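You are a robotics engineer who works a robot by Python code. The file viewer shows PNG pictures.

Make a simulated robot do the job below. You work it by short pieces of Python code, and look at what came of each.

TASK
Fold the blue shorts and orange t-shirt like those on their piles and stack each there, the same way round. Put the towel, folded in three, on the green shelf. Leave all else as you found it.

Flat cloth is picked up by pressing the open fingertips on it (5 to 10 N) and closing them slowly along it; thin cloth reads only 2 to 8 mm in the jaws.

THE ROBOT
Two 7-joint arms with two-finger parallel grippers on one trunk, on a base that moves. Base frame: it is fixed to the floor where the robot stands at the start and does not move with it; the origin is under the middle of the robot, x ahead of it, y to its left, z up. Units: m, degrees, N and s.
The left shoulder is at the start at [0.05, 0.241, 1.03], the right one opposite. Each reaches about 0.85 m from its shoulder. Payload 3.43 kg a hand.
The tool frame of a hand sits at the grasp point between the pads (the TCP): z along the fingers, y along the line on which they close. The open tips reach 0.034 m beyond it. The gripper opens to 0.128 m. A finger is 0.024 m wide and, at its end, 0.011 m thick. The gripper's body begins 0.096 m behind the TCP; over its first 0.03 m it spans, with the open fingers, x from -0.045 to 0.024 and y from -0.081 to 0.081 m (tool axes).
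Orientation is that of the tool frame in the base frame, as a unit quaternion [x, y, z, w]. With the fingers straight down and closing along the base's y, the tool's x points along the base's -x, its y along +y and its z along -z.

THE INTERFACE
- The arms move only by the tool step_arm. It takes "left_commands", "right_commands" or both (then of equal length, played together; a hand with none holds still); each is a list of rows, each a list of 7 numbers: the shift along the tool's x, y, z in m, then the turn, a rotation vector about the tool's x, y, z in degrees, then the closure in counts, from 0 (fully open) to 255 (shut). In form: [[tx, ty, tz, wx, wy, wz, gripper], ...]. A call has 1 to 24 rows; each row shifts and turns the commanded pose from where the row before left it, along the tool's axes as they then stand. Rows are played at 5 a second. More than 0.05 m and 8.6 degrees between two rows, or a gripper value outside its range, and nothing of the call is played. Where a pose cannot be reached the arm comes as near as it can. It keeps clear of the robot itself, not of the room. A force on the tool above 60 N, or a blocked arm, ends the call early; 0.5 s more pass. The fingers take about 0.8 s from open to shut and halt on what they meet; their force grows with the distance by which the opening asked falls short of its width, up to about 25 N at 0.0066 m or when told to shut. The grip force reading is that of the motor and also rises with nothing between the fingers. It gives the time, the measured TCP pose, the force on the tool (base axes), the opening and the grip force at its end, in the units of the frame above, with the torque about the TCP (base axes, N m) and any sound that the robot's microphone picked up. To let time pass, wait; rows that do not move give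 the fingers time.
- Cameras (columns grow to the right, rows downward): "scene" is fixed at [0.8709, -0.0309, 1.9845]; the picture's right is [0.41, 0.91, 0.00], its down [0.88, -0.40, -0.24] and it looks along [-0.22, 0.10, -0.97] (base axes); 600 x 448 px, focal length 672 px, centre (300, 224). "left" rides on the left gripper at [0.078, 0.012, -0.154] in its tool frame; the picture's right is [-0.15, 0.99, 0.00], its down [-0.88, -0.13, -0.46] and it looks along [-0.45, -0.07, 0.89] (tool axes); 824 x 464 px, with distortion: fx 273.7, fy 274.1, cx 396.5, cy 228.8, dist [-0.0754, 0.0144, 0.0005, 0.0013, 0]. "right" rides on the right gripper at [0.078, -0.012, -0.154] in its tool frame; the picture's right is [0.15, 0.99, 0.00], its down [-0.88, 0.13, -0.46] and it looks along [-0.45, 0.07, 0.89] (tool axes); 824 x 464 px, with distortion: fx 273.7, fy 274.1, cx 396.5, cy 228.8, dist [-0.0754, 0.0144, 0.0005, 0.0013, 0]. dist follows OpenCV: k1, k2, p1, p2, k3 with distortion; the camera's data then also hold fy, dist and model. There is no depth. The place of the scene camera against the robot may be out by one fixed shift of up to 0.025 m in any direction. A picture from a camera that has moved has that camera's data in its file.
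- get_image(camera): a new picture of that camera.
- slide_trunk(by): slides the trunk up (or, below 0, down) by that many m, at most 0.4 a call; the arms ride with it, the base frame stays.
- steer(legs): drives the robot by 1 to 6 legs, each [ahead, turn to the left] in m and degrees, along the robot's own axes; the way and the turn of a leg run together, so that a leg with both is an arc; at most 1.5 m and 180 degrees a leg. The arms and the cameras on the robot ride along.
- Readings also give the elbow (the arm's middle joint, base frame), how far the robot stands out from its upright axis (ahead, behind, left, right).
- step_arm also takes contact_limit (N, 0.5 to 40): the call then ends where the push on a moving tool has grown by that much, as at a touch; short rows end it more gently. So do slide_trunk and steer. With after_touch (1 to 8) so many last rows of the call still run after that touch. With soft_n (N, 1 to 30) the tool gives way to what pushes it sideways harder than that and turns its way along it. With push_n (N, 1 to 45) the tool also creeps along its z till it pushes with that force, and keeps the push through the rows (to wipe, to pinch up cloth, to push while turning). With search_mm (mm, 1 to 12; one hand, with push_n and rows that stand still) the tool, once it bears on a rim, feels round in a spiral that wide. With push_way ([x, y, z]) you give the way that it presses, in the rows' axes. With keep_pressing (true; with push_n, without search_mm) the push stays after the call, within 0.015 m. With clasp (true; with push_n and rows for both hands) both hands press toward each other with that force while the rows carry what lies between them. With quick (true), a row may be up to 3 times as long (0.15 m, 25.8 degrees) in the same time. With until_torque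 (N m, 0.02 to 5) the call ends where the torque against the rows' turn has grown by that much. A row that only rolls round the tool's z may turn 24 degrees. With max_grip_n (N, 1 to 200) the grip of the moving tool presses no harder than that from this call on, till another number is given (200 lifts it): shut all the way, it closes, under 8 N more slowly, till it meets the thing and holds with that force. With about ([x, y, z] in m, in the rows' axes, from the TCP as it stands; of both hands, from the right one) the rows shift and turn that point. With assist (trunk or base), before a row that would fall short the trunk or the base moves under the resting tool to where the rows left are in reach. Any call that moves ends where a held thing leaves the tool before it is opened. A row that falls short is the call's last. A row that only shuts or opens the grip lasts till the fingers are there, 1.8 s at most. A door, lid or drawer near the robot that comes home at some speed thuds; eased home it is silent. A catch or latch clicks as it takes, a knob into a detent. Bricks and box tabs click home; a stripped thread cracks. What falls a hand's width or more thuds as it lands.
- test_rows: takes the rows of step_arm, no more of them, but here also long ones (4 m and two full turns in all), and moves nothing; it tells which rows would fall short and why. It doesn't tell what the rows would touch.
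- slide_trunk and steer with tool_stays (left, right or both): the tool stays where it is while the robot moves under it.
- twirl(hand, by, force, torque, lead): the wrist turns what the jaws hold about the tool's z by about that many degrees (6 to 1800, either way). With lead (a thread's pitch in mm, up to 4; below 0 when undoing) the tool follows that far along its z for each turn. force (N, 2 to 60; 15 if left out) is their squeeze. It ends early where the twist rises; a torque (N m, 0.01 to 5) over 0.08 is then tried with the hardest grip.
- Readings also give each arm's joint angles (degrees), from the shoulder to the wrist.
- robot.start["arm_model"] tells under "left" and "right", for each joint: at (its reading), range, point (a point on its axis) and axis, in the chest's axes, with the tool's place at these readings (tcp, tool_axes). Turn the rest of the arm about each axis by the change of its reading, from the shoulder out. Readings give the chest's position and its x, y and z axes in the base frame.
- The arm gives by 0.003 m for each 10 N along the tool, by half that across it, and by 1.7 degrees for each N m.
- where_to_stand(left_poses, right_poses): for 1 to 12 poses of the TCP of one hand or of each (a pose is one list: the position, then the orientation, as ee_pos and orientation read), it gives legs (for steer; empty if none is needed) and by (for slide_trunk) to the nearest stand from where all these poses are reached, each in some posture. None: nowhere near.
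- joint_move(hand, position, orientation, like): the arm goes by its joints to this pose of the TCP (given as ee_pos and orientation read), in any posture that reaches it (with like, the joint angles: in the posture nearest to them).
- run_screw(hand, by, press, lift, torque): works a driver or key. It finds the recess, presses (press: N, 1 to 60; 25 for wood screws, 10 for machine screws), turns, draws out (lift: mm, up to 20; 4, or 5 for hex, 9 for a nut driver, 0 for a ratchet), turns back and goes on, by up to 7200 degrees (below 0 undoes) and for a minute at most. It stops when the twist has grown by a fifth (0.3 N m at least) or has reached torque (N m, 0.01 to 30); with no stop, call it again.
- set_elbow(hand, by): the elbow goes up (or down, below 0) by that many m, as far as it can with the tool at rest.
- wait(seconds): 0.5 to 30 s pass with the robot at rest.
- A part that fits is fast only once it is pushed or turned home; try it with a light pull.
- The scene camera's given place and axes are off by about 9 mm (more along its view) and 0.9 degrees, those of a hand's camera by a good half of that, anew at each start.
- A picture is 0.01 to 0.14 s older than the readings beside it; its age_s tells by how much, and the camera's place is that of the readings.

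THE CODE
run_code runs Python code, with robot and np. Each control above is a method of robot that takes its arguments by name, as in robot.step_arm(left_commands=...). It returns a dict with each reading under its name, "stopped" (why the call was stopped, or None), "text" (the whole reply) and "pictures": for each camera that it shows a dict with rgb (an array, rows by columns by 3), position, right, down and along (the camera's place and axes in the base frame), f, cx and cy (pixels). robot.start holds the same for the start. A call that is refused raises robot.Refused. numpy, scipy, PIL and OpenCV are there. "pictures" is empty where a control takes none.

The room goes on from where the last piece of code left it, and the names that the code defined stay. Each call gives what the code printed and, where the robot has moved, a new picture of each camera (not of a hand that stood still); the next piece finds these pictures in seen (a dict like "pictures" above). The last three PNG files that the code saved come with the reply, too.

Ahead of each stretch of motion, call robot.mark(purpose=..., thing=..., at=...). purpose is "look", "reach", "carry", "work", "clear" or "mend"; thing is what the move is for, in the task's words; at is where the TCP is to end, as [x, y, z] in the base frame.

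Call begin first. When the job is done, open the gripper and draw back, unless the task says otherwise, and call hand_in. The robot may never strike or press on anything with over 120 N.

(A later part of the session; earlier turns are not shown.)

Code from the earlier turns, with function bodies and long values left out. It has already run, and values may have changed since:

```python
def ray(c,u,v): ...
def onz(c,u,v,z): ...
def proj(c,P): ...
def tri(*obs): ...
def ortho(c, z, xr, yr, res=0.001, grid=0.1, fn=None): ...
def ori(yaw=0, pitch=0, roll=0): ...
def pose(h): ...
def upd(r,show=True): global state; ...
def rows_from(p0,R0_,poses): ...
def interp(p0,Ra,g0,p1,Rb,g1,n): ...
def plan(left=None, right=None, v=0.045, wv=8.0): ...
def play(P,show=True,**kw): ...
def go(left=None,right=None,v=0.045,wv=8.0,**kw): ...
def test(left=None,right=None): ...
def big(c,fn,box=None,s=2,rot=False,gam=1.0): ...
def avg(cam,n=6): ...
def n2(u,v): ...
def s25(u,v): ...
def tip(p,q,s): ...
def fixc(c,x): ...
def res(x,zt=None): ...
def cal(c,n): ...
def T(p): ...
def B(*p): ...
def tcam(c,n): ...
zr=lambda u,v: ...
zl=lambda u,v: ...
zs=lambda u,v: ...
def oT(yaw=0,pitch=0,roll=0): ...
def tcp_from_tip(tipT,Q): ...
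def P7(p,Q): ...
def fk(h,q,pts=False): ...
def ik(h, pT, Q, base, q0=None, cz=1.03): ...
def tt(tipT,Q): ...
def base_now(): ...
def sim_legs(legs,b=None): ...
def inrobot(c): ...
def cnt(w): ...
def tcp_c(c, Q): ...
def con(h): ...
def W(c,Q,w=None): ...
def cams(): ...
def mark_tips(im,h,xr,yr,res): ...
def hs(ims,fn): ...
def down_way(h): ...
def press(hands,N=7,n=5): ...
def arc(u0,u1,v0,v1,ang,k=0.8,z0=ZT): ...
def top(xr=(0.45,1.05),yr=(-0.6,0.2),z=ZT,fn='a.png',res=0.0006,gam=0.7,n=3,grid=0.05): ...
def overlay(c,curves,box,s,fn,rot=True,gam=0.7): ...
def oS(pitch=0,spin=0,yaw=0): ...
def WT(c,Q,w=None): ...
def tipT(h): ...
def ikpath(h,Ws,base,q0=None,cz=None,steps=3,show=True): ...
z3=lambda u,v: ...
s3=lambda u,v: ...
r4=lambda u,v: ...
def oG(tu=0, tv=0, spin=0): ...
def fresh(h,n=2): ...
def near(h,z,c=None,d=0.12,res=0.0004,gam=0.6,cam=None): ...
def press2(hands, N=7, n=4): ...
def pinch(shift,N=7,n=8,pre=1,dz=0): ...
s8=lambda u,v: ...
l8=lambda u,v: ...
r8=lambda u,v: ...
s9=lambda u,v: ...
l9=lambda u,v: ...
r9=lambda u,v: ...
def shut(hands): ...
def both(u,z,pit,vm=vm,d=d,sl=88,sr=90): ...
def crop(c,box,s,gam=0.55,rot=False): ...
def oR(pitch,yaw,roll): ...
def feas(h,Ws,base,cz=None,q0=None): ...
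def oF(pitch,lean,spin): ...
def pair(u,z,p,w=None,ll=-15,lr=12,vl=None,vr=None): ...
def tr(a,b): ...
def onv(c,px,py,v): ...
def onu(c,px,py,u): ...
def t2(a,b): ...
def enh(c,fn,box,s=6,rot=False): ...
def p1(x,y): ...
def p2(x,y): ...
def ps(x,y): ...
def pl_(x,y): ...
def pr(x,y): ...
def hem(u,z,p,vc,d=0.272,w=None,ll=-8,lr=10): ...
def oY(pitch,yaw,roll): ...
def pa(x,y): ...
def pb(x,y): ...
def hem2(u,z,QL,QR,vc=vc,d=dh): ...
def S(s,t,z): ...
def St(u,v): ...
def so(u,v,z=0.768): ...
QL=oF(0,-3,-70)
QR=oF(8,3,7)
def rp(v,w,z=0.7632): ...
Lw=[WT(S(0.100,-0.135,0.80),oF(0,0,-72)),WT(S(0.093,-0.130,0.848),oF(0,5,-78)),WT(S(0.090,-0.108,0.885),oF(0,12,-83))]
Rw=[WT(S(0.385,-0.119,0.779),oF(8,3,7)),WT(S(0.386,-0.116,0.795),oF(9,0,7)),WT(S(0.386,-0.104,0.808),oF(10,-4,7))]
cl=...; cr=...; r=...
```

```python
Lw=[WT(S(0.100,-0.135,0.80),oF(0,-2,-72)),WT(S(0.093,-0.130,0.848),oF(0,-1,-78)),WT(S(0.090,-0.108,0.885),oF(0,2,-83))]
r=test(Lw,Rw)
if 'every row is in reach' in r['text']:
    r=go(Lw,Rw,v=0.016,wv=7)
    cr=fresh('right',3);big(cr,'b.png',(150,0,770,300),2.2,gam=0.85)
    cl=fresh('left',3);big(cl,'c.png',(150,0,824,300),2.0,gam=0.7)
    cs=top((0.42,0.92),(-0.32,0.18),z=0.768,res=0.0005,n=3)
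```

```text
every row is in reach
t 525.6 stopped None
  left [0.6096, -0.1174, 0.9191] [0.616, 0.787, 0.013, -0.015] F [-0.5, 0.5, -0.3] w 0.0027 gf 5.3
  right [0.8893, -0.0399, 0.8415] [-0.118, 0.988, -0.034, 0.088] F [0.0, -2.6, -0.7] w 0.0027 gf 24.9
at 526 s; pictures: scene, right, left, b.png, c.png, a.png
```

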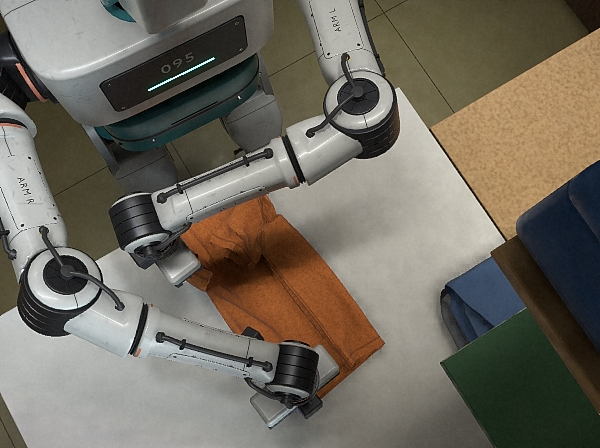

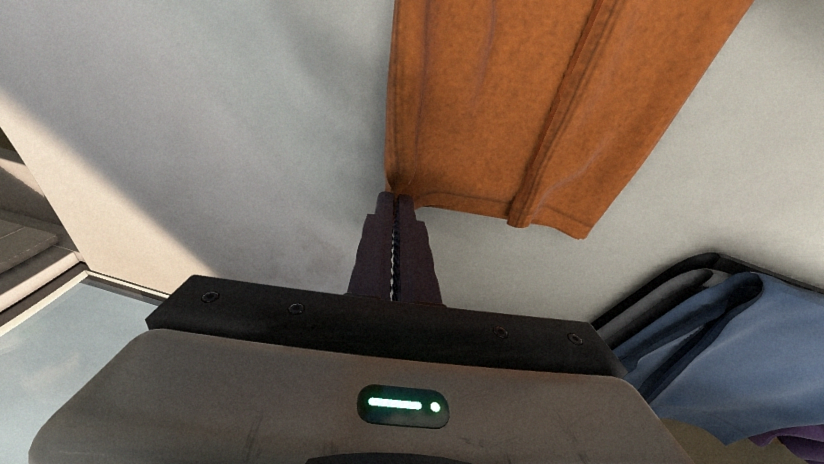

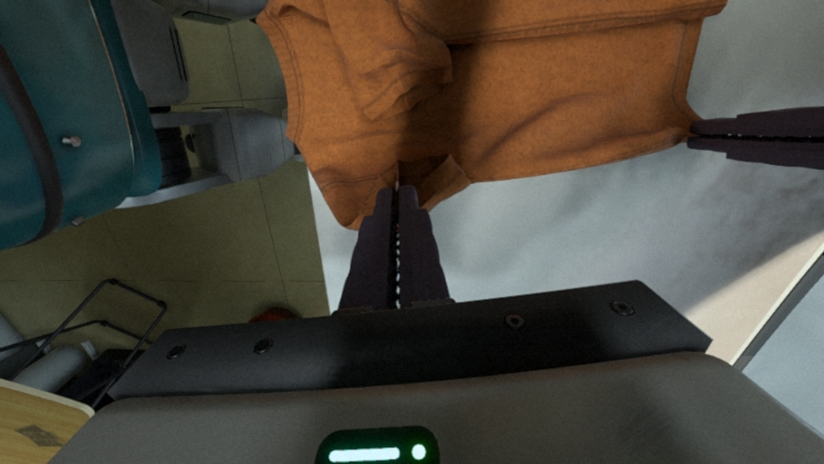

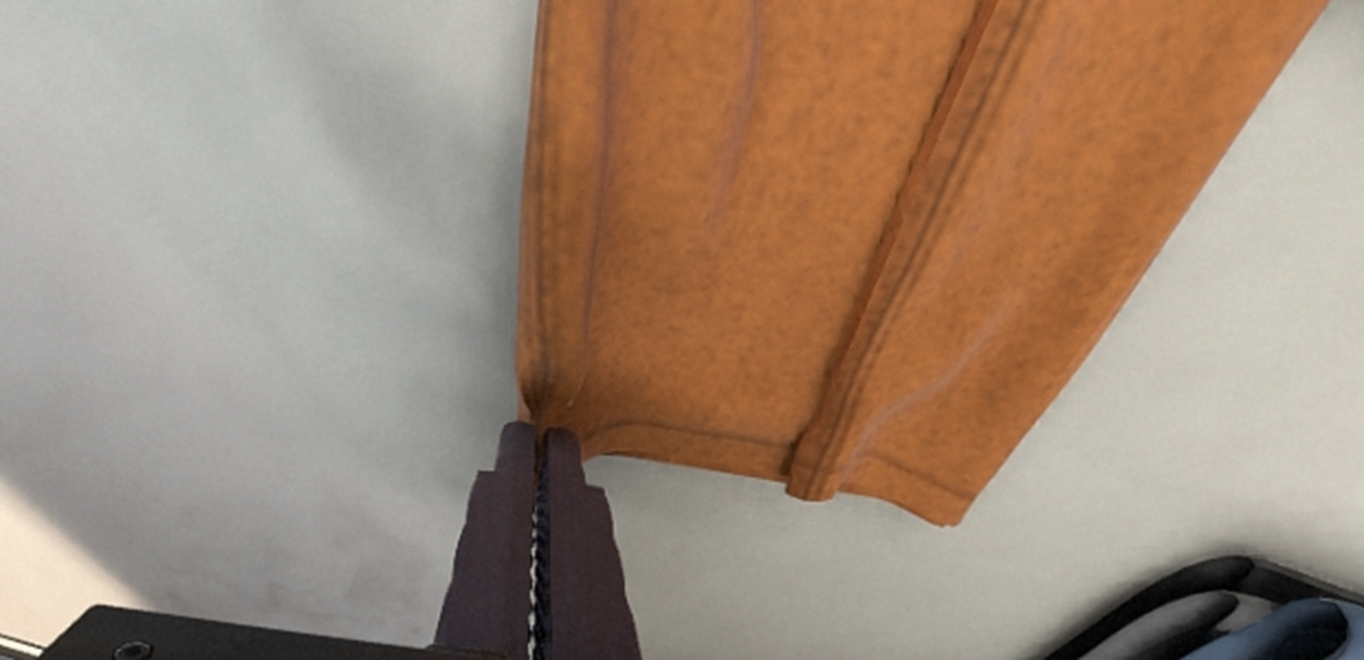

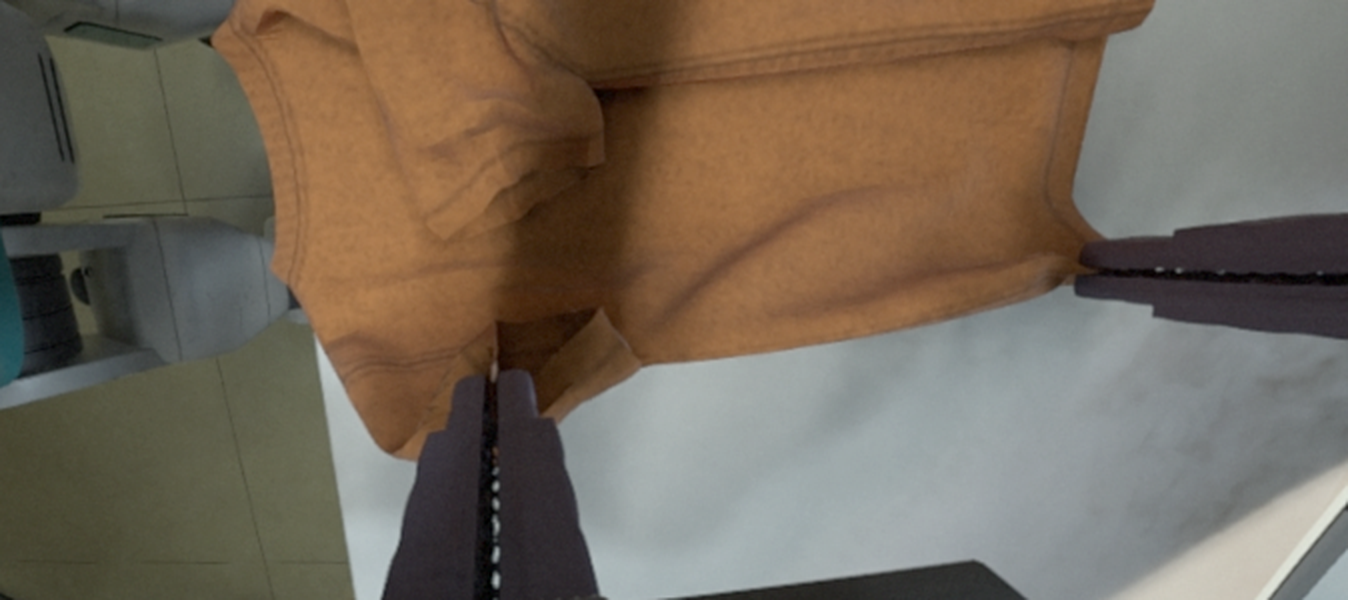

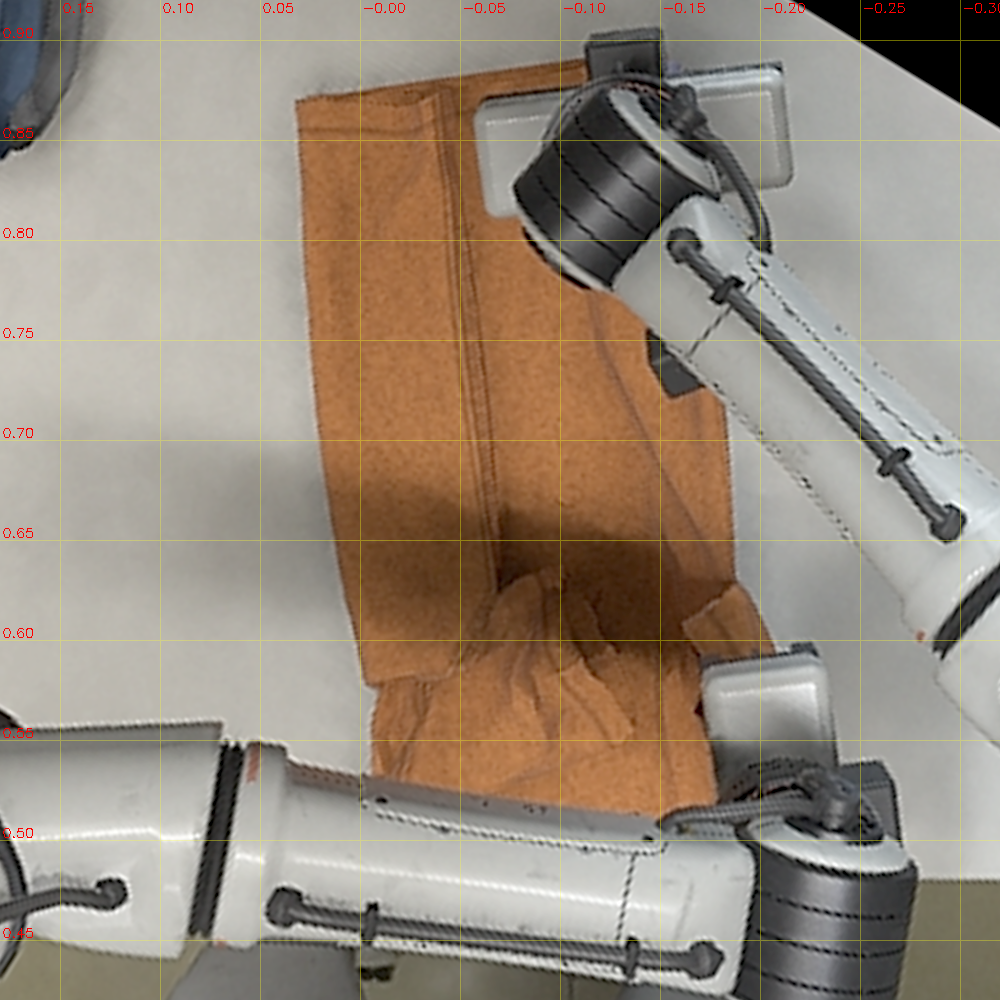

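```python
print(tri((cl,471,182.5),so(0.628,-0.187)),tipT('left'))
Lw=[WT(S(0.088,-0.135,0.868),oF(0,-3,-83)),WT(S(0.086,-0.158,0.838),oF(0,-8,-83))]
Rw=[WT(S(0.386,-0.114,0.80),oF(10,-2,7)),WT(S(0.386,-0.124,0.788),oF(10,0,7))]
r=test(Lw,Rw)
if 'every row is in reach' in r['text']:
    r=go(Lw,Rw,v=0.014,wv=7)
    cl=fresh('left',3);big(cl,'c.png',(150,0,824,300),2.0,gam=0.7)
    cs=top((0.42,0.92),(-0.32,0.18),z=0.768,res=0.0005,n=3)
```

```text
(array([ 0.6462, -0.182 ,  0.8588]), [0.0017, 0.0017]) [ 0.5905 -0.1899  0.8851]
every row is in reach
t 527.8 stopped None
  left [0.6168, -0.1609, 0.871] [0.614, 0.786, -0.051, 0.052] F [-0.5, 0.5, 0.0] w 0.0027 gf 5.4
  right [0.8947, -0.0599, 0.8217] [-0.125, 0.989, -0.002, 0.086] F [-1.0, 0.4, 1.0] w 0.0027 gf 24.7
at 528 s; pictures: scene, right, left, c.png, a.png
```

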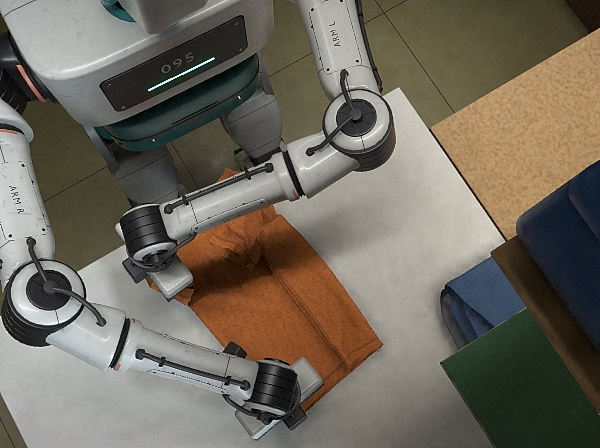

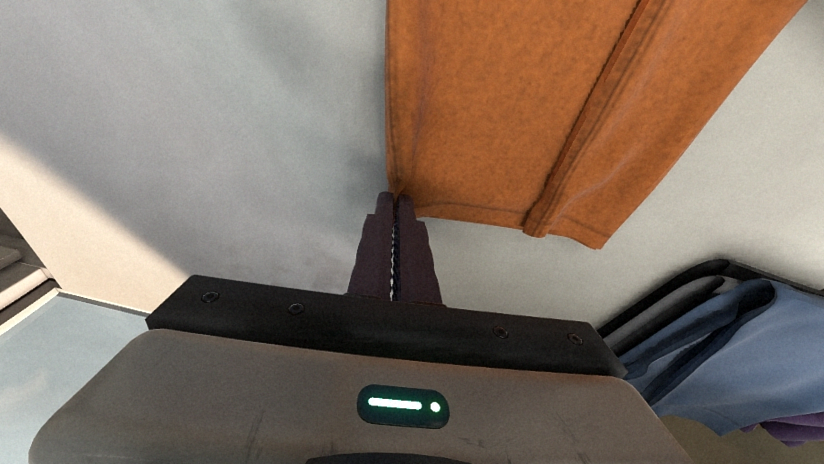

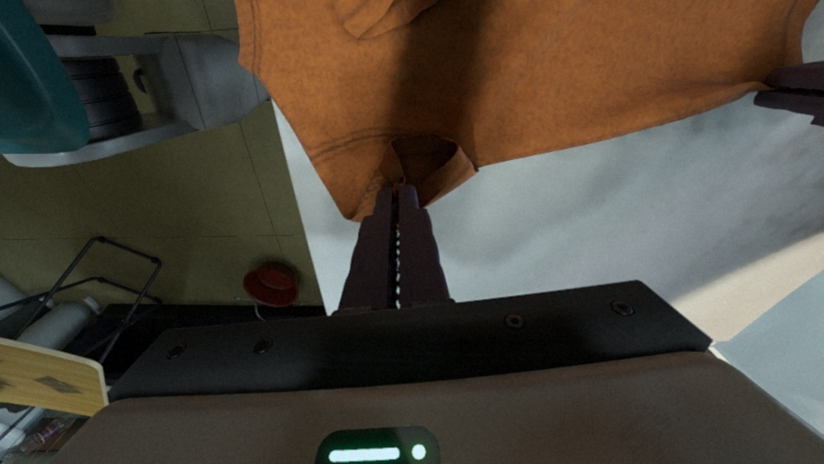

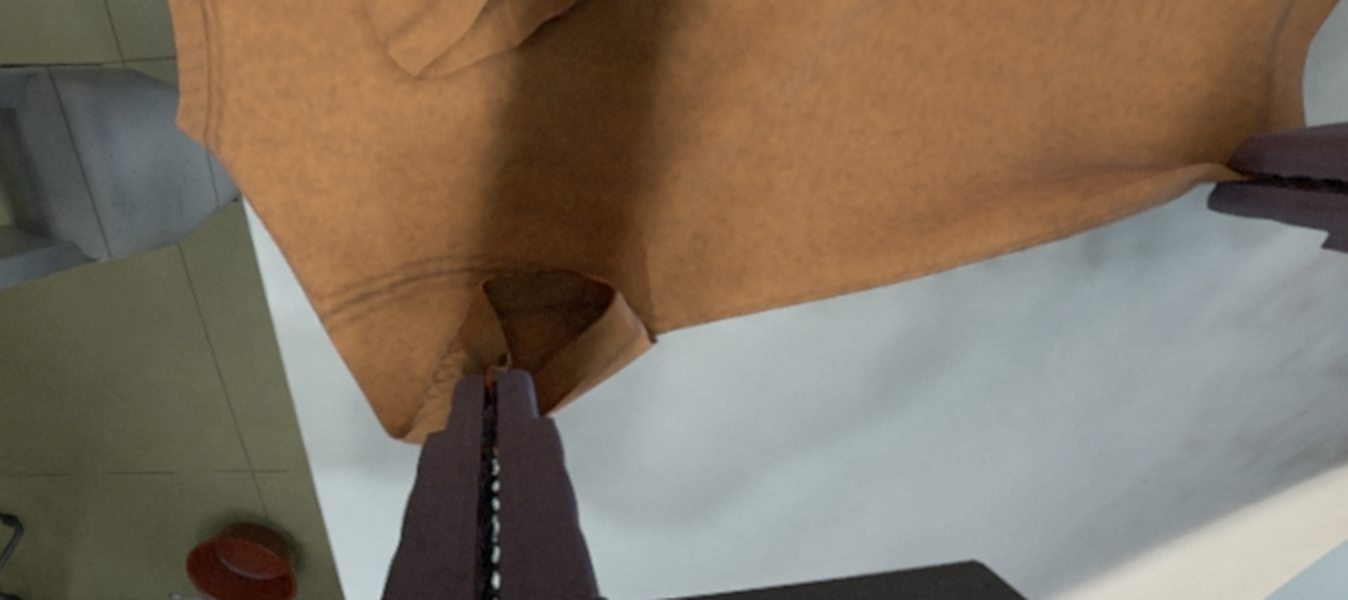

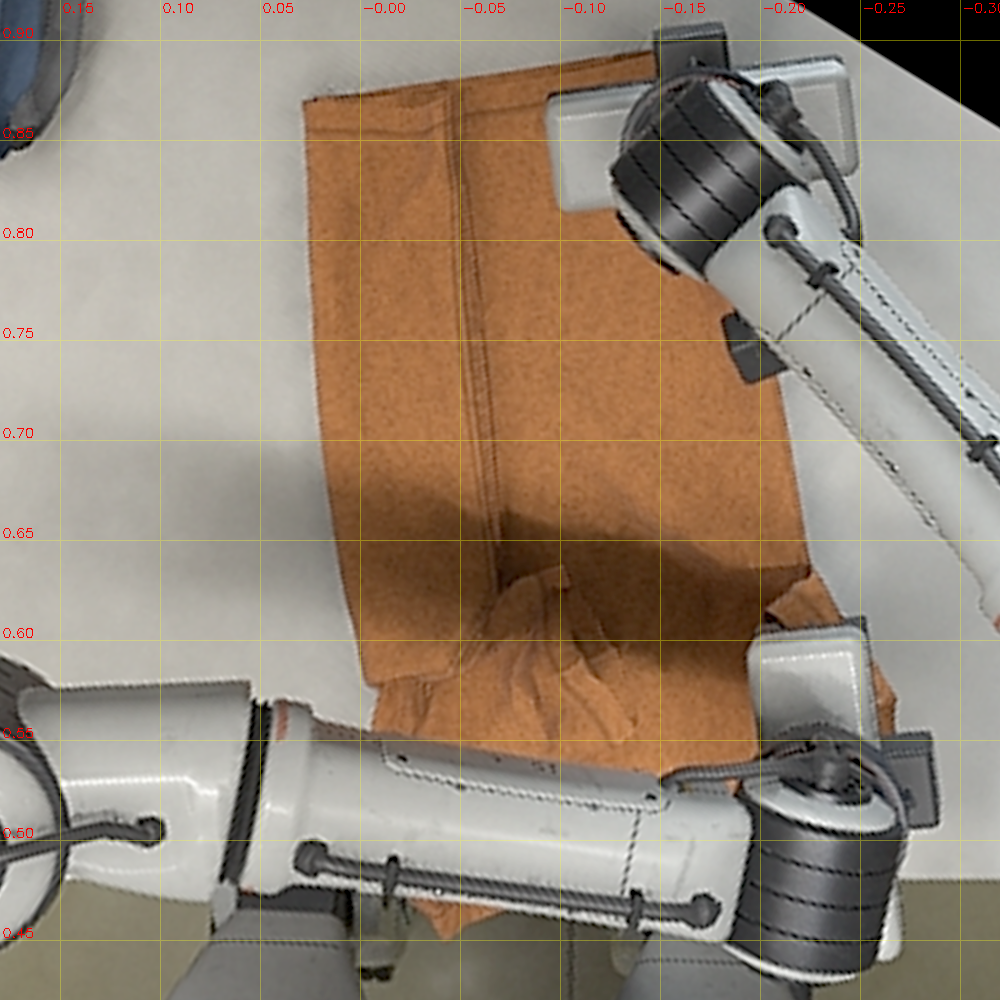

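```python
Lw=[WT(S(0.084,-0.115,0.846),oF(0,0,-83)),WT(S(0.083,-0.068,0.848),oF(0,5,-85)),WT(S(0.082,-0.022,0.83),oF(0,0,-88)),WT(S(0.080,0.010,0.798),oF(0,-8,-92))]
Rw=[WT(S(0.386,-0.108,0.792),oF(11,-9,7)),WT(S(0.386,-0.090,0.793),oF(13,-18,7)),WT(S(0.386,-0.073,0.788),oF(15,-26,7)),WT(S(0.386,-0.060,0.779),oF(18,-32,7))]
r=test(Lw,Rw)
ikpath('right',Rw,base_now());ikpath('left',Lw,base_now())
if 'every row is in reach' in r['text']:
    r=go(Lw,Rw,v=0.014,wv=7)
    cr=fresh('right',3);big(cr,'b.png',(150,0,770,300),2.2,gam=0.85)
    cl=fresh('left',3);big(cl,'c.png',(150,0,824,350),2.0,gam=0.7)
    cs=top((0.42,0.92),(-0.32,0.18),z=0.768,res=0.0005,n=3)
```

```text
right hand would fall short: row 4 (row 4: the arm would meet the robot's body; short by 0.017 m and 6.0 degrees; no clear posture reaches the last pose from here; it does with the base 0.1 m ahead and 0.0 to the left and the trunk moved by -0.3; it does with the tool turned by [28.0, 6.0, 7.0] degrees about the base axes; with assist the robot looks for a place from which the rows are in reach)
right [ 0.878 -0.149  0.825] [  98.    1. -124.   57.  102.  -67.   45.] 0.0 0.0 [ 0.62 -0.3   1.16] [ 0.83 -0.11  1.05]
right [ 0.875 -0.126  0.825] [  97.   -8. -127.   50.   99.  -73.   49.] 0.0 0.0 [ 0.62 -0.24  1.15] [ 0.82 -0.05  1.04]
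right [ 0.872 -0.105  0.818] [  92.  -19. -131.   37.   97.  -79.   50.] 0.0 0.0 [ 0.61 -0.19  1.12] [ 0.82 -0.    1.02]
right [ 0.87  -0.088  0.806] [ 75. -20. -90.  31.  45. -94.  48.] 5.3 0.8 [ 0.59 -0.18  1.05] [0.8  0.03 1.  ]
left [ 0.585 -0.198  0.88 ] [ 99. -12. -99.  89.  99. -79.  19.] 0.0 0.0 [0.63 0.09 1.17] [ 0.59 -0.2   1.12]
left [ 0.579 -0.154  0.882] [ 101.   -8. -100.   96.  101.  -82.   19.] 0.0 0.0 [0.63 0.11 1.18] [ 0.58 -0.17  1.12]
left [ 0.572 -0.106  0.864] [  99.    4. -103.  111.   95.  -75.   20.] 0.0 0.0 [0.64 0.18 1.17] [ 0.57 -0.11  1.1 ]
left [ 0.566 -0.07   0.832] [  96.   16. -108.  122.   83.  -66.   18.] 0.0 0.0 [0.64 0.24 1.15] [ 0.57 -0.04  1.07]
at 528 s; pictures: scene
```

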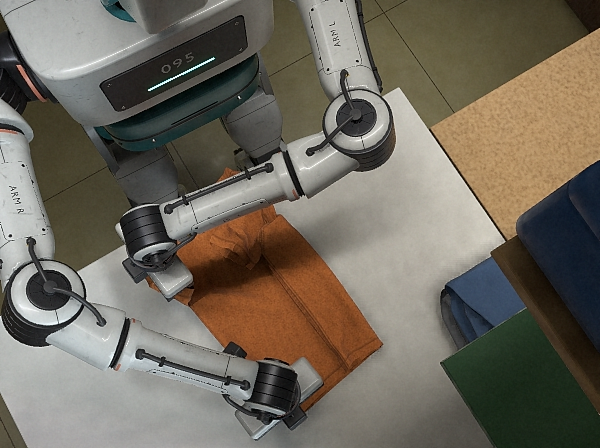

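```python
Rw=[WT(S(0.386,-0.108,0.792),oF(12,-9,7)),WT(S(0.386,-0.090,0.793),oF(15,-17,7)),WT(S(0.386,-0.073,0.788),oF(19,-22,7)),WT(S(0.386,-0.060,0.781),oF(22,-24,7))]
r=test(Lw,Rw)
if 'every row is in reach' in r['text']:
    r=go(Lw,Rw,v=0.014,wv=7)
    cr=fresh('right',3);big(cr,'b.png',(150,0,770,300),2.2,gam=0.85)
    cl=fresh('left',3);big(cl,'c.png',(150,0,824,350),2.0,gam=0.7)
    cs=top((0.42,0.92),(-0.32,0.18),z=0.768,res=0.0005,n=3)
```

```text
every row is in reach
t 531.4 stopped None
  left [0.5705, -0.0006, 0.8329] [0.673, 0.736, -0.045, 0.051] F [-0.1, 1.7, -1.3] w 0.0027 gf 5.7
  right [0.872, 0.0141, 0.8103] [-0.075, 0.959, -0.201, 0.185] F [-1.2, -1.6, 1.4] w 0.0027 gf 24.9
at 532 s; pictures: scene, right, left, b.png, c.png, a.png
```

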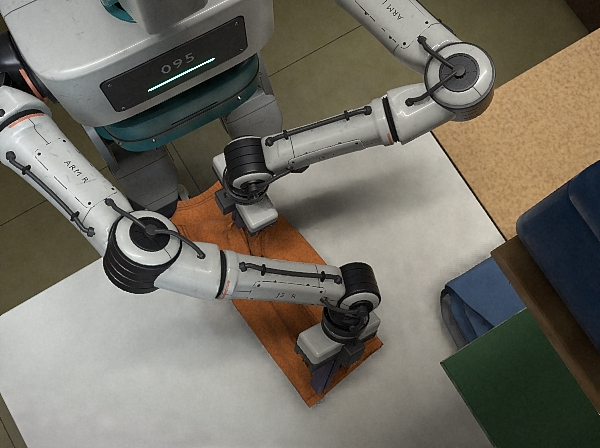

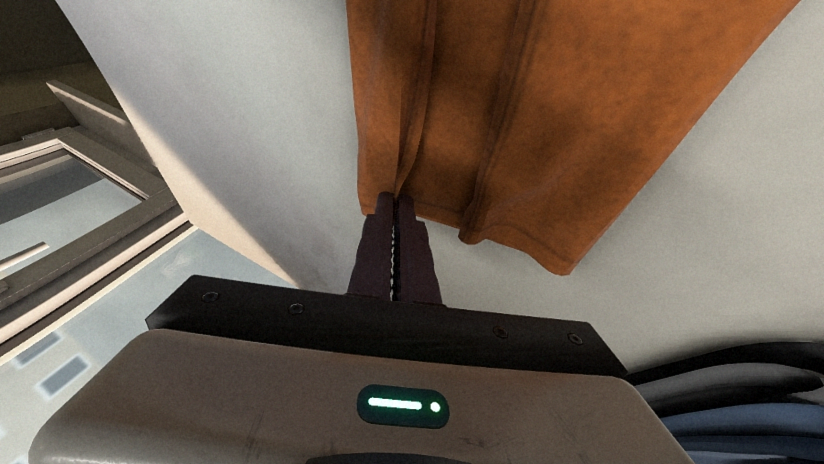

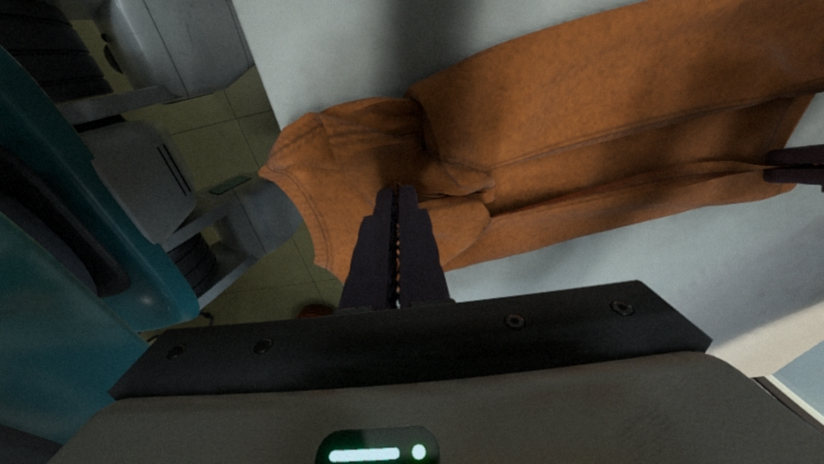

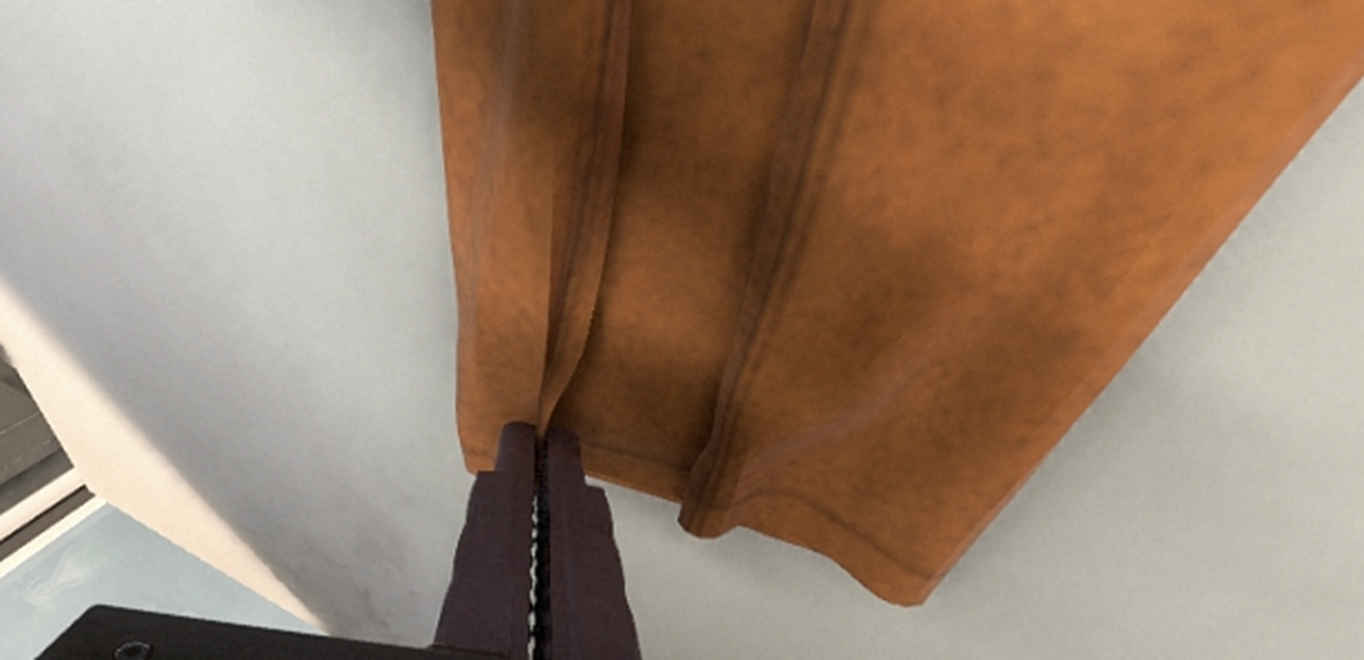

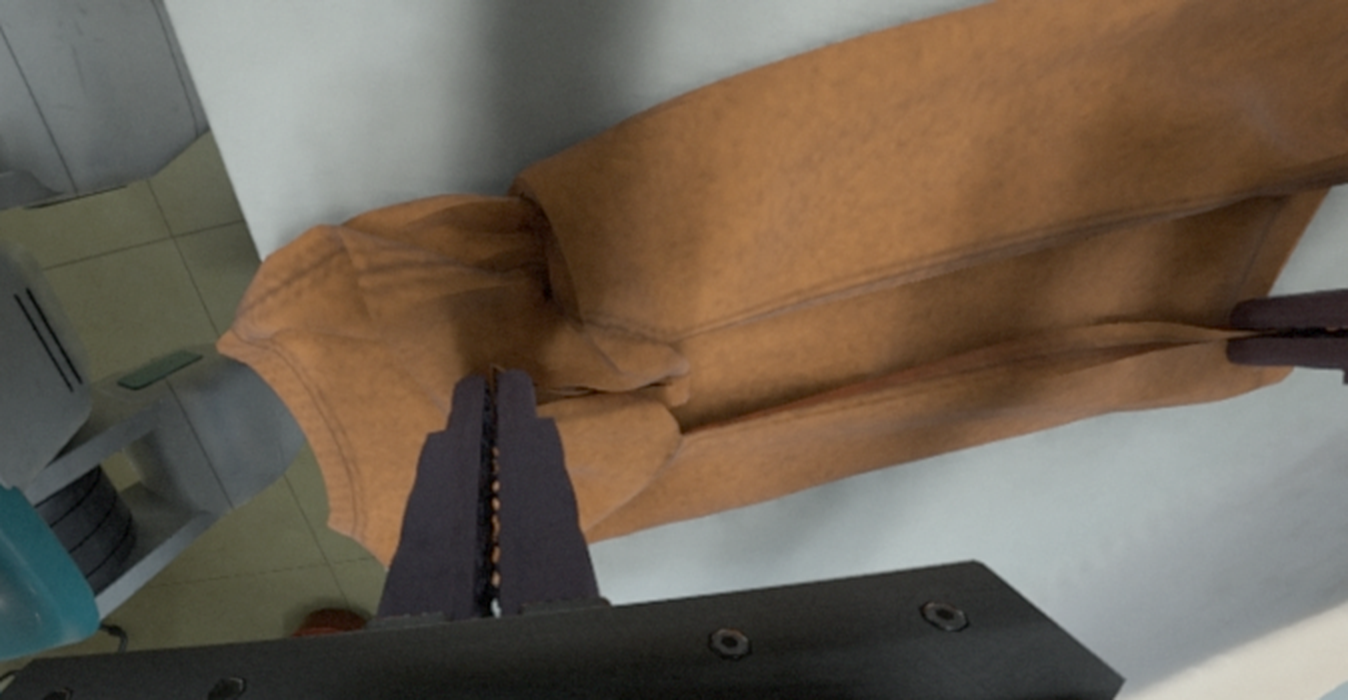

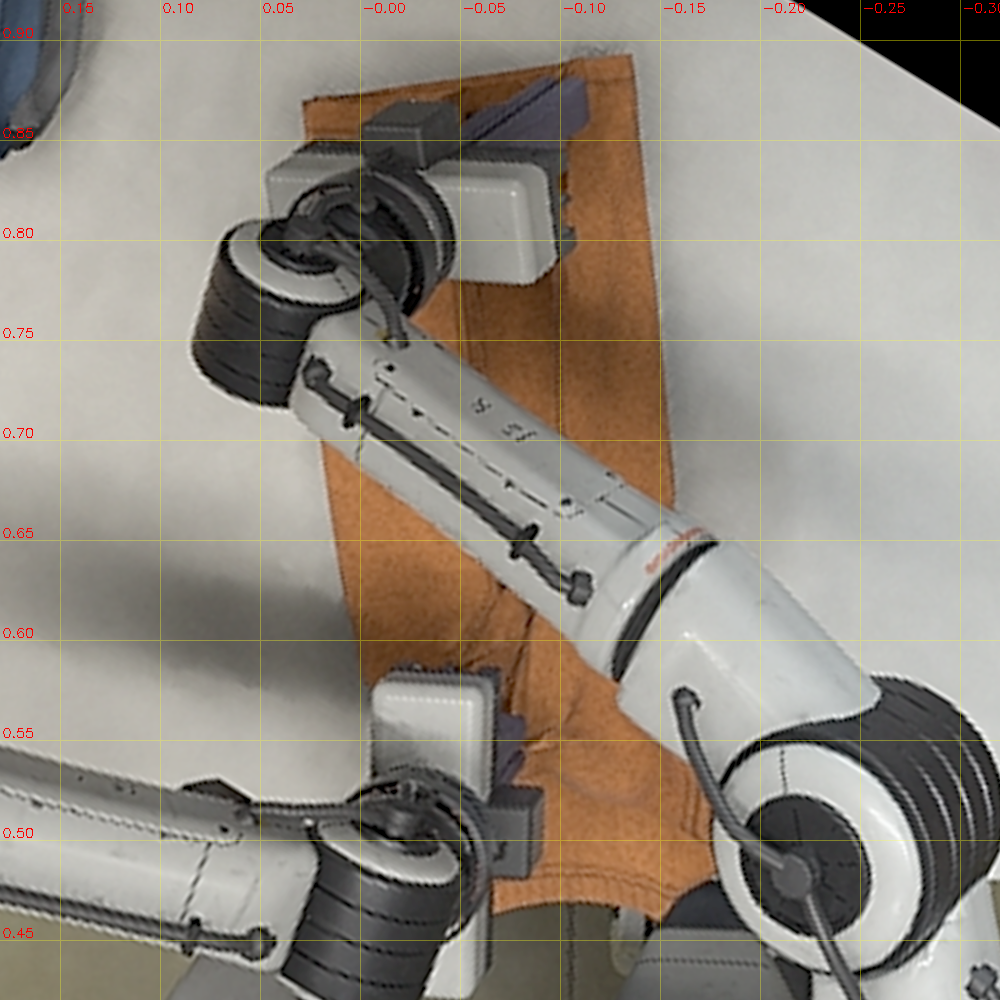

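```python
Lw=[WT(S(0.076,0.024,0.781),oF(0,-8,-98)),WT(S(0.075,0.025,0.779),oF(0,-8,-100),0.022),WT(S(0.073,0.027,0.779),oF(0,-8,-100),0.036),WT(S(0.070,0.040,0.788),oF(0,-8,-100),0.04),WT(S(0.06,0.075,0.85),oF(6,-12,-95),0.06),WT([0.56,0.10,0.90],oF(20,-15,-90),0.085)]
Rw=[WT(S(0.386,-0.057,0.777),oF(22,-23,7)),WT(S(0.386,-0.055,0.777),oF(22,-22,7),0.022),WT(S(0.386,-0.050,0.777),oF(22,-20,7),0.022),WT(S(0.386,-0.026,0.778),oF(22,-12,7),0.022),WT(S(0.37,-0.04,0.85),oF(20,0,20),0.05),WT([0.66,-0.30,0.90],oF(20,12,75),0.085)]
r=test(Lw,Rw)
if 'every row is in reach' in r['text']:
    robot.mark(purpose='clear',thing='orange t-shirt',at=list(map(float,B(0.66,-0.30,0.93))))
    r=go(Lw,Rw,v=[0.01,0.0012,0.003,0.01,0.03,0.045],wv=8)
    cs=top((0.42,0.92),(-0.32,0.18),z=0.770,res=0.0005,n=5)
    enh(cs,'b.png',(150,140,400,420),s=3.6)
```

```text
left hand would fall short: row 6 (row 6: joint 4 at its end (1 is at the shoulder); short by 0.125 m and 14.0 degrees; the last pose is in reach with the trunk moved by -0.2 m; with assist the robot looks for a place from which the rows are in reach)
at 532 s; pictures: scene
```

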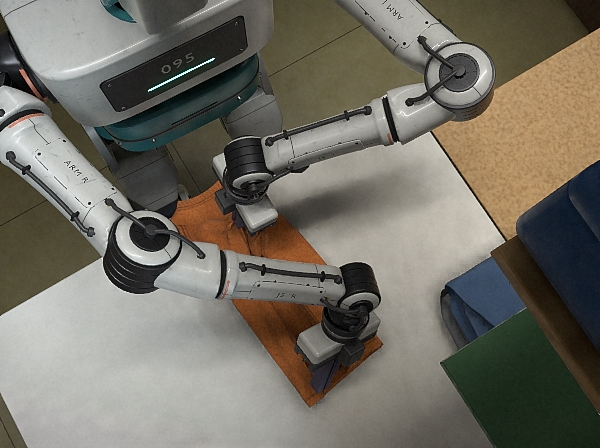

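```python
Lw[-2]=WT(S(0.08,0.075,0.85),oF(6,-12,-95),0.06);Lw[-1]=WT([0.72,0.10,0.89],oF(40,-15,-90),0.085)
Rw[-1]=WT([0.73,-0.25,0.89],oF(40,12,90),0.085)
r=test(Lw,Rw)
if 'every row is in reach' in r['text']:
    robot.mark(purpose='clear',thing='orange t-shirt',at=list(map(float,B(0.72,-0.25,0.92))))
    r=go(Lw,Rw,v=[0.01,0.0012,0.003,0.01,0.03,0.045],wv=8)
    cs=top((0.42,0.92),(-0.32,0.18),z=0.770,res=0.0005,n=5)
    enh(cs,'b.png',(150,140,400,420),s=3.6)
```

```text
left hand would fall short: row 6 (row 6: joint 4 at its end (1 is at the shoulder); short by 0.142 m and 26.0 degrees; the last pose is in reach with the trunk moved by 0.05 m; with assist the robot looks for a place from which the rows are in reach)
at 532 s; pictures: scene
```

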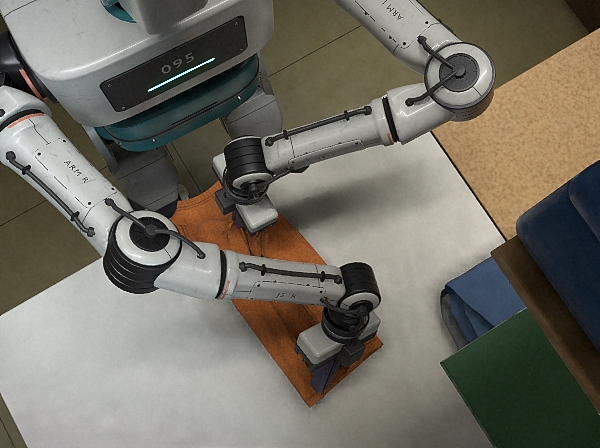

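```python
Lw[-1]=WT([0.76,0.085,0.90],oF(25,-12,-90),0.085)
Rw[-1]=WT([0.77,-0.24,0.90],oF(28,12,90),0.085)
r=test(Lw,Rw)
if 'every row is in reach' in r['text']:
    robot.mark(purpose='clear',thing='orange t-shirt',at=list(map(float,B(0.76,-0.24,0.93))))
    r=go(Lw,Rw,v=[0.01,0.0012,0.003,0.01,0.03,0.045],wv=8)
    cs=top((0.42,0.92),(-0.32,0.18),z=0.770,res=0.0005,n=5)
    enh(cs,'b.png',(150,140,400,420),s=3.6)
```

```text
every row is in reach
t 536.7 stopped None
  left [0.7288, 0.1835, 0.9306] [0.659, 0.712, 0.094, 0.221] F [-0.6, 0.3, -0.6] w 0.0847 gf 0.0
  right [0.7795, -0.1527, 0.9302] [0.741, -0.619, 0.086, -0.246] F [-1.7, 0.3, -0.5] w 0.0847 gf 0.0
at 537 s; pictures: scene, right, left, a.png, b.png
```

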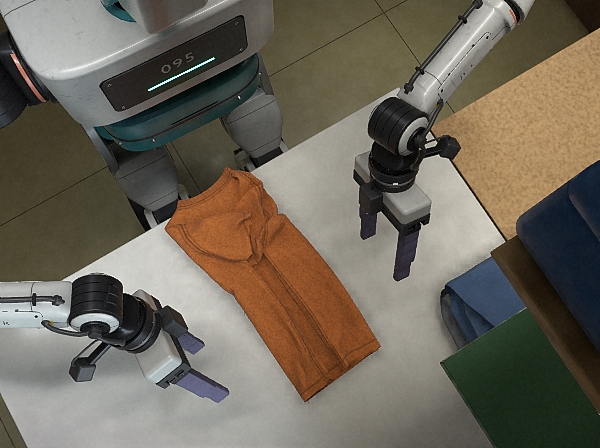

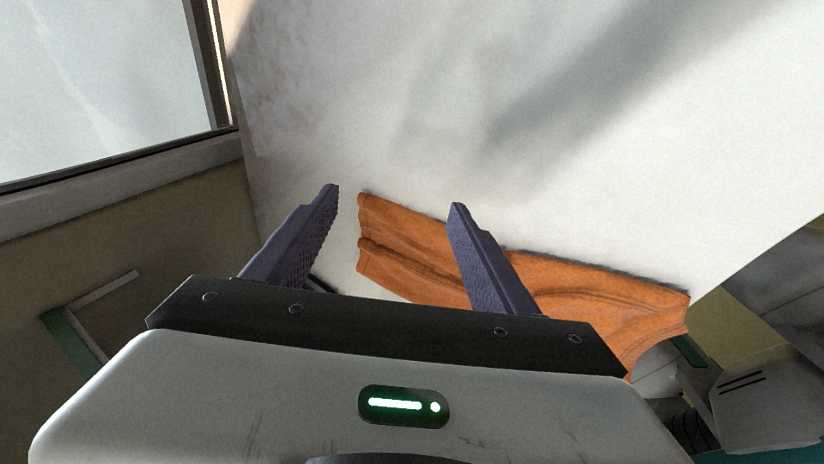

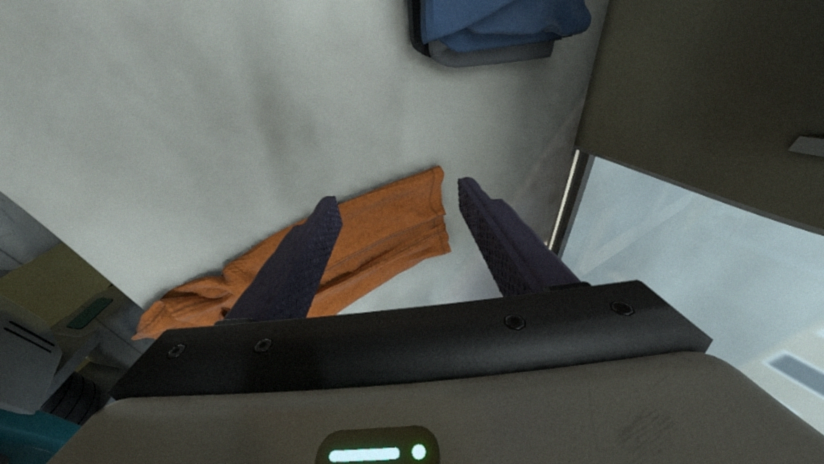

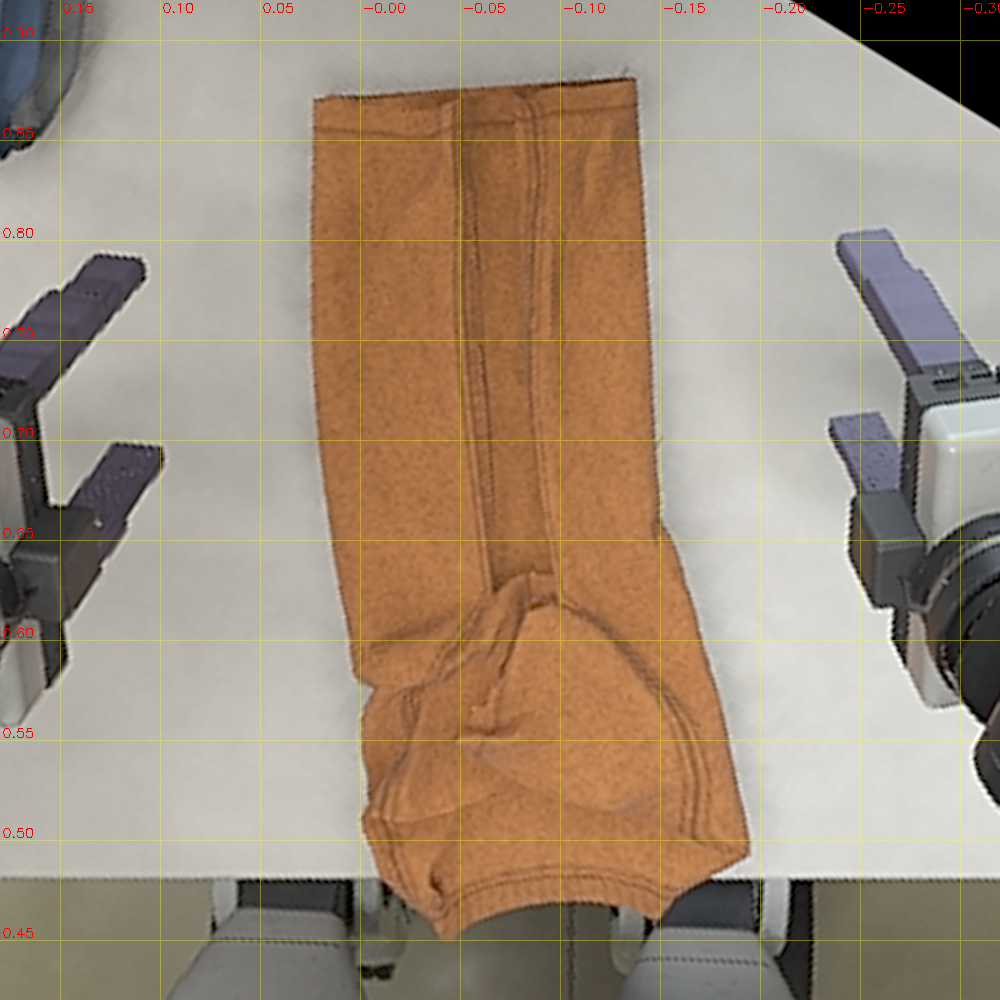

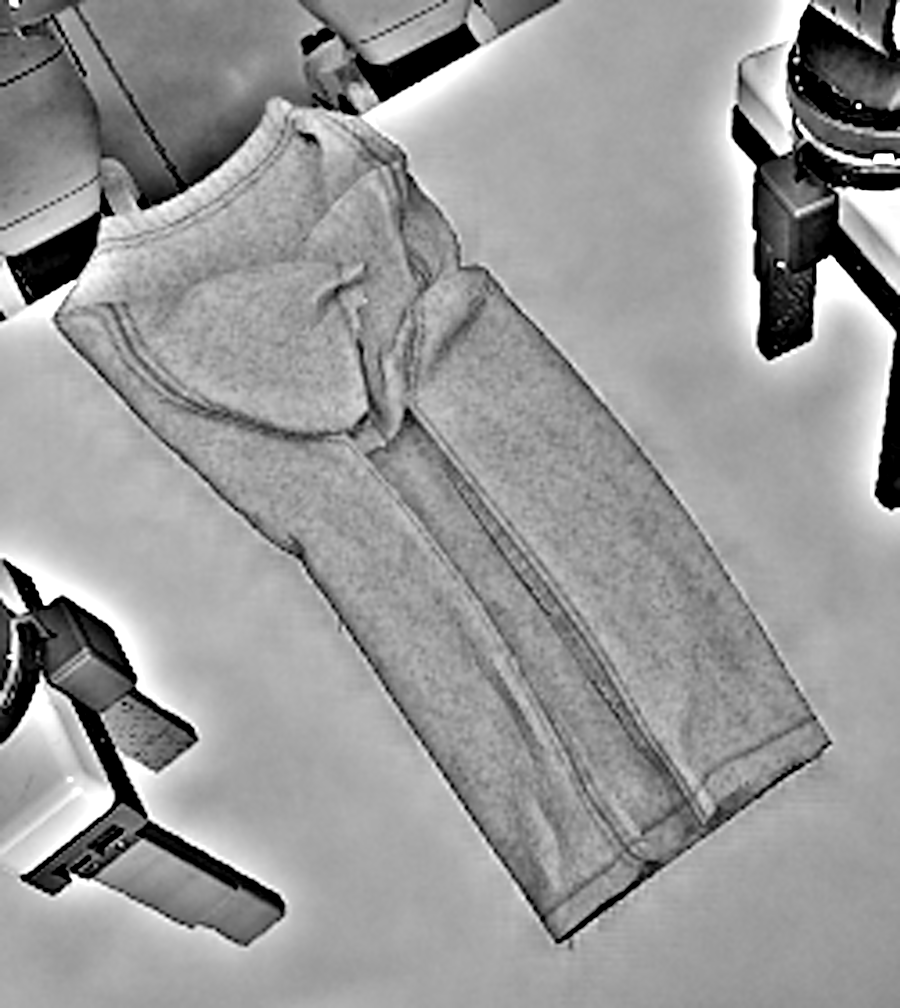

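```python
robot.mark(purpose='reach',thing='orange t-shirt',at=list(map(float,B(0.48,-0.097,0.79))))
r=robot.steer(legs=[[-0.30,0]]);upd(r);print(base_now(),tipT('left'),tipT('right'))
def low(h,pt,Q,w):
    # waypoint such that the pad face of the lower fingertip is at pt (table frame)
    y=T(Q.apply([0,1,0]));y=y if y[2]>0 else -y
    return WT(np.array(pt)+y*w/2,Q,w)
QL=oF(65,-14,-90);QR=oF(65,10,90)
Lw=[WT([0.43,0.03,0.85],oF(48,-14,-90),0.07),low('left',[0.44,-0.036,0.745],QL,0.06)]
Rw=[WT([0.43,-0.20,0.85],oF(48,10,90),0.07),low('right',[0.445,-0.156,0.745],QR,0.06)]
r=test(Lw,Rw)
```

```text
t 539.0 stopped None
  left [0.4355, 0.1609, 0.9307] [0.66, 0.712, 0.094, 0.221] F [-0.5, -0.6, -1.0] w 0.0847 gf 0.1
  right [0.4853, -0.1754, 0.9303] [0.739, -0.621, 0.086, -0.246] F [0.0, -1.5, -1.0] w 0.0847 gf 0.0
(np.float64(-0.017), np.float64(-0.034), -2.9) [0.4661 0.0992 0.9006] [ 0.4758 -0.2267  0.9009]
every row is in reach
at 539 s; pictures: scene, right, left
```

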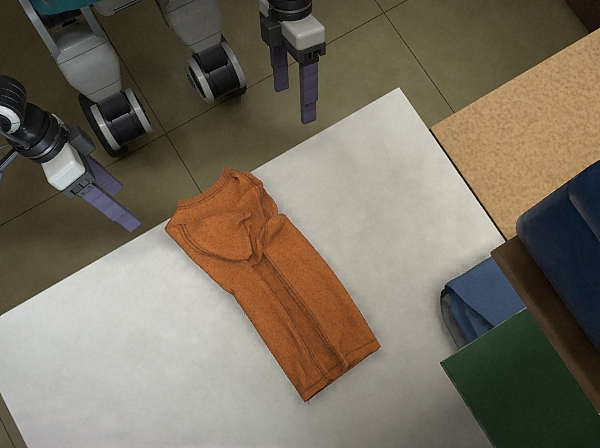

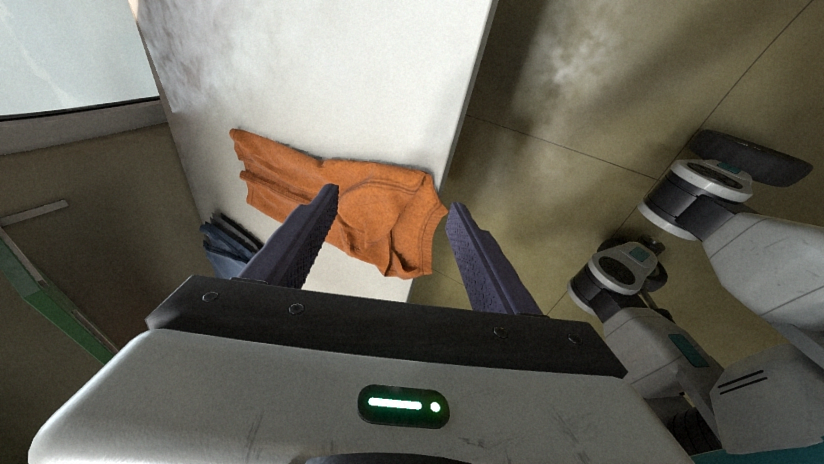

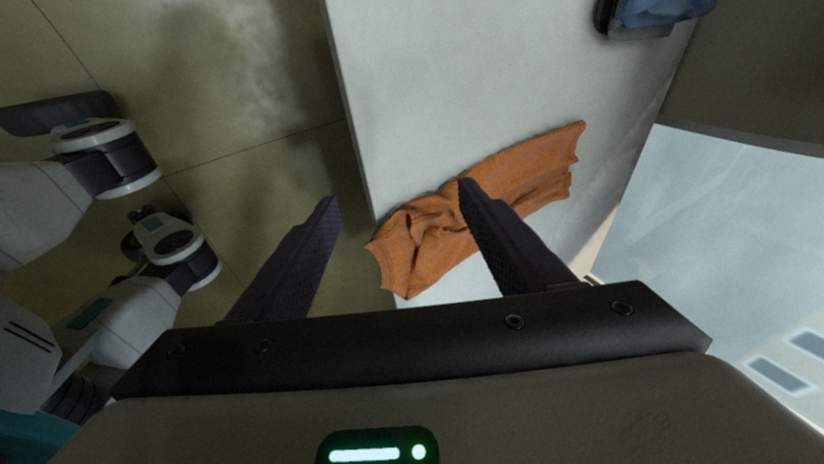

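```python
Lw+=[low('left',[0.468,-0.038,0.749],QL,0.06),low('left',[0.475,-0.036,0.766],QL,0.06),low('left',[0.481,-0.034,0.7765],QL,0.06),low('left',[0.508,-0.030,0.7762],QL,0.06)]
Rw+=[low('right',[0.470,-0.154,0.749],QR,0.06),low('right',[0.476,-0.156,0.766],QR,0.06),low('right',[0.482,-0.159,0.7765],QR,0.06),low('right',[0.516,-0.166,0.7762],QR,0.06)]
r=test(Lw,Rw)
if 'every row is in reach' in r['text']:
    r=go(Lw,Rw,v=[0.04,0.03,0.012,0.01,0.008,0.008],wv=8)
    cr=fresh('right',3);big(cr,'b.png',(230,40,570,340),3.4,gam=0.85)
    cl=fresh('left',4);big(cl,'c.png',(230,40,570,340),3.4,gam=0.7)
    cs=top((0.40,0.90),(-0.32,0.18),z=0.775,res=0.0005,n=3)
```

```text
every row is in reach
t 543.1 stopped None
  left [0.4894, 0.0386, 0.8174] [0.604, 0.584, 0.332, 0.43] F [-0.2, -0.6, -2.1] w 0.0609 gf 0.1
  right [0.5148, -0.11, 0.8173] [0.659, -0.522, 0.3, -0.451] F [-2.0, -3.5, 1.0] w 0.0598 gf 0.1
at 544 s; pictures: scene, right, left, b.png, c.png, a.png
```

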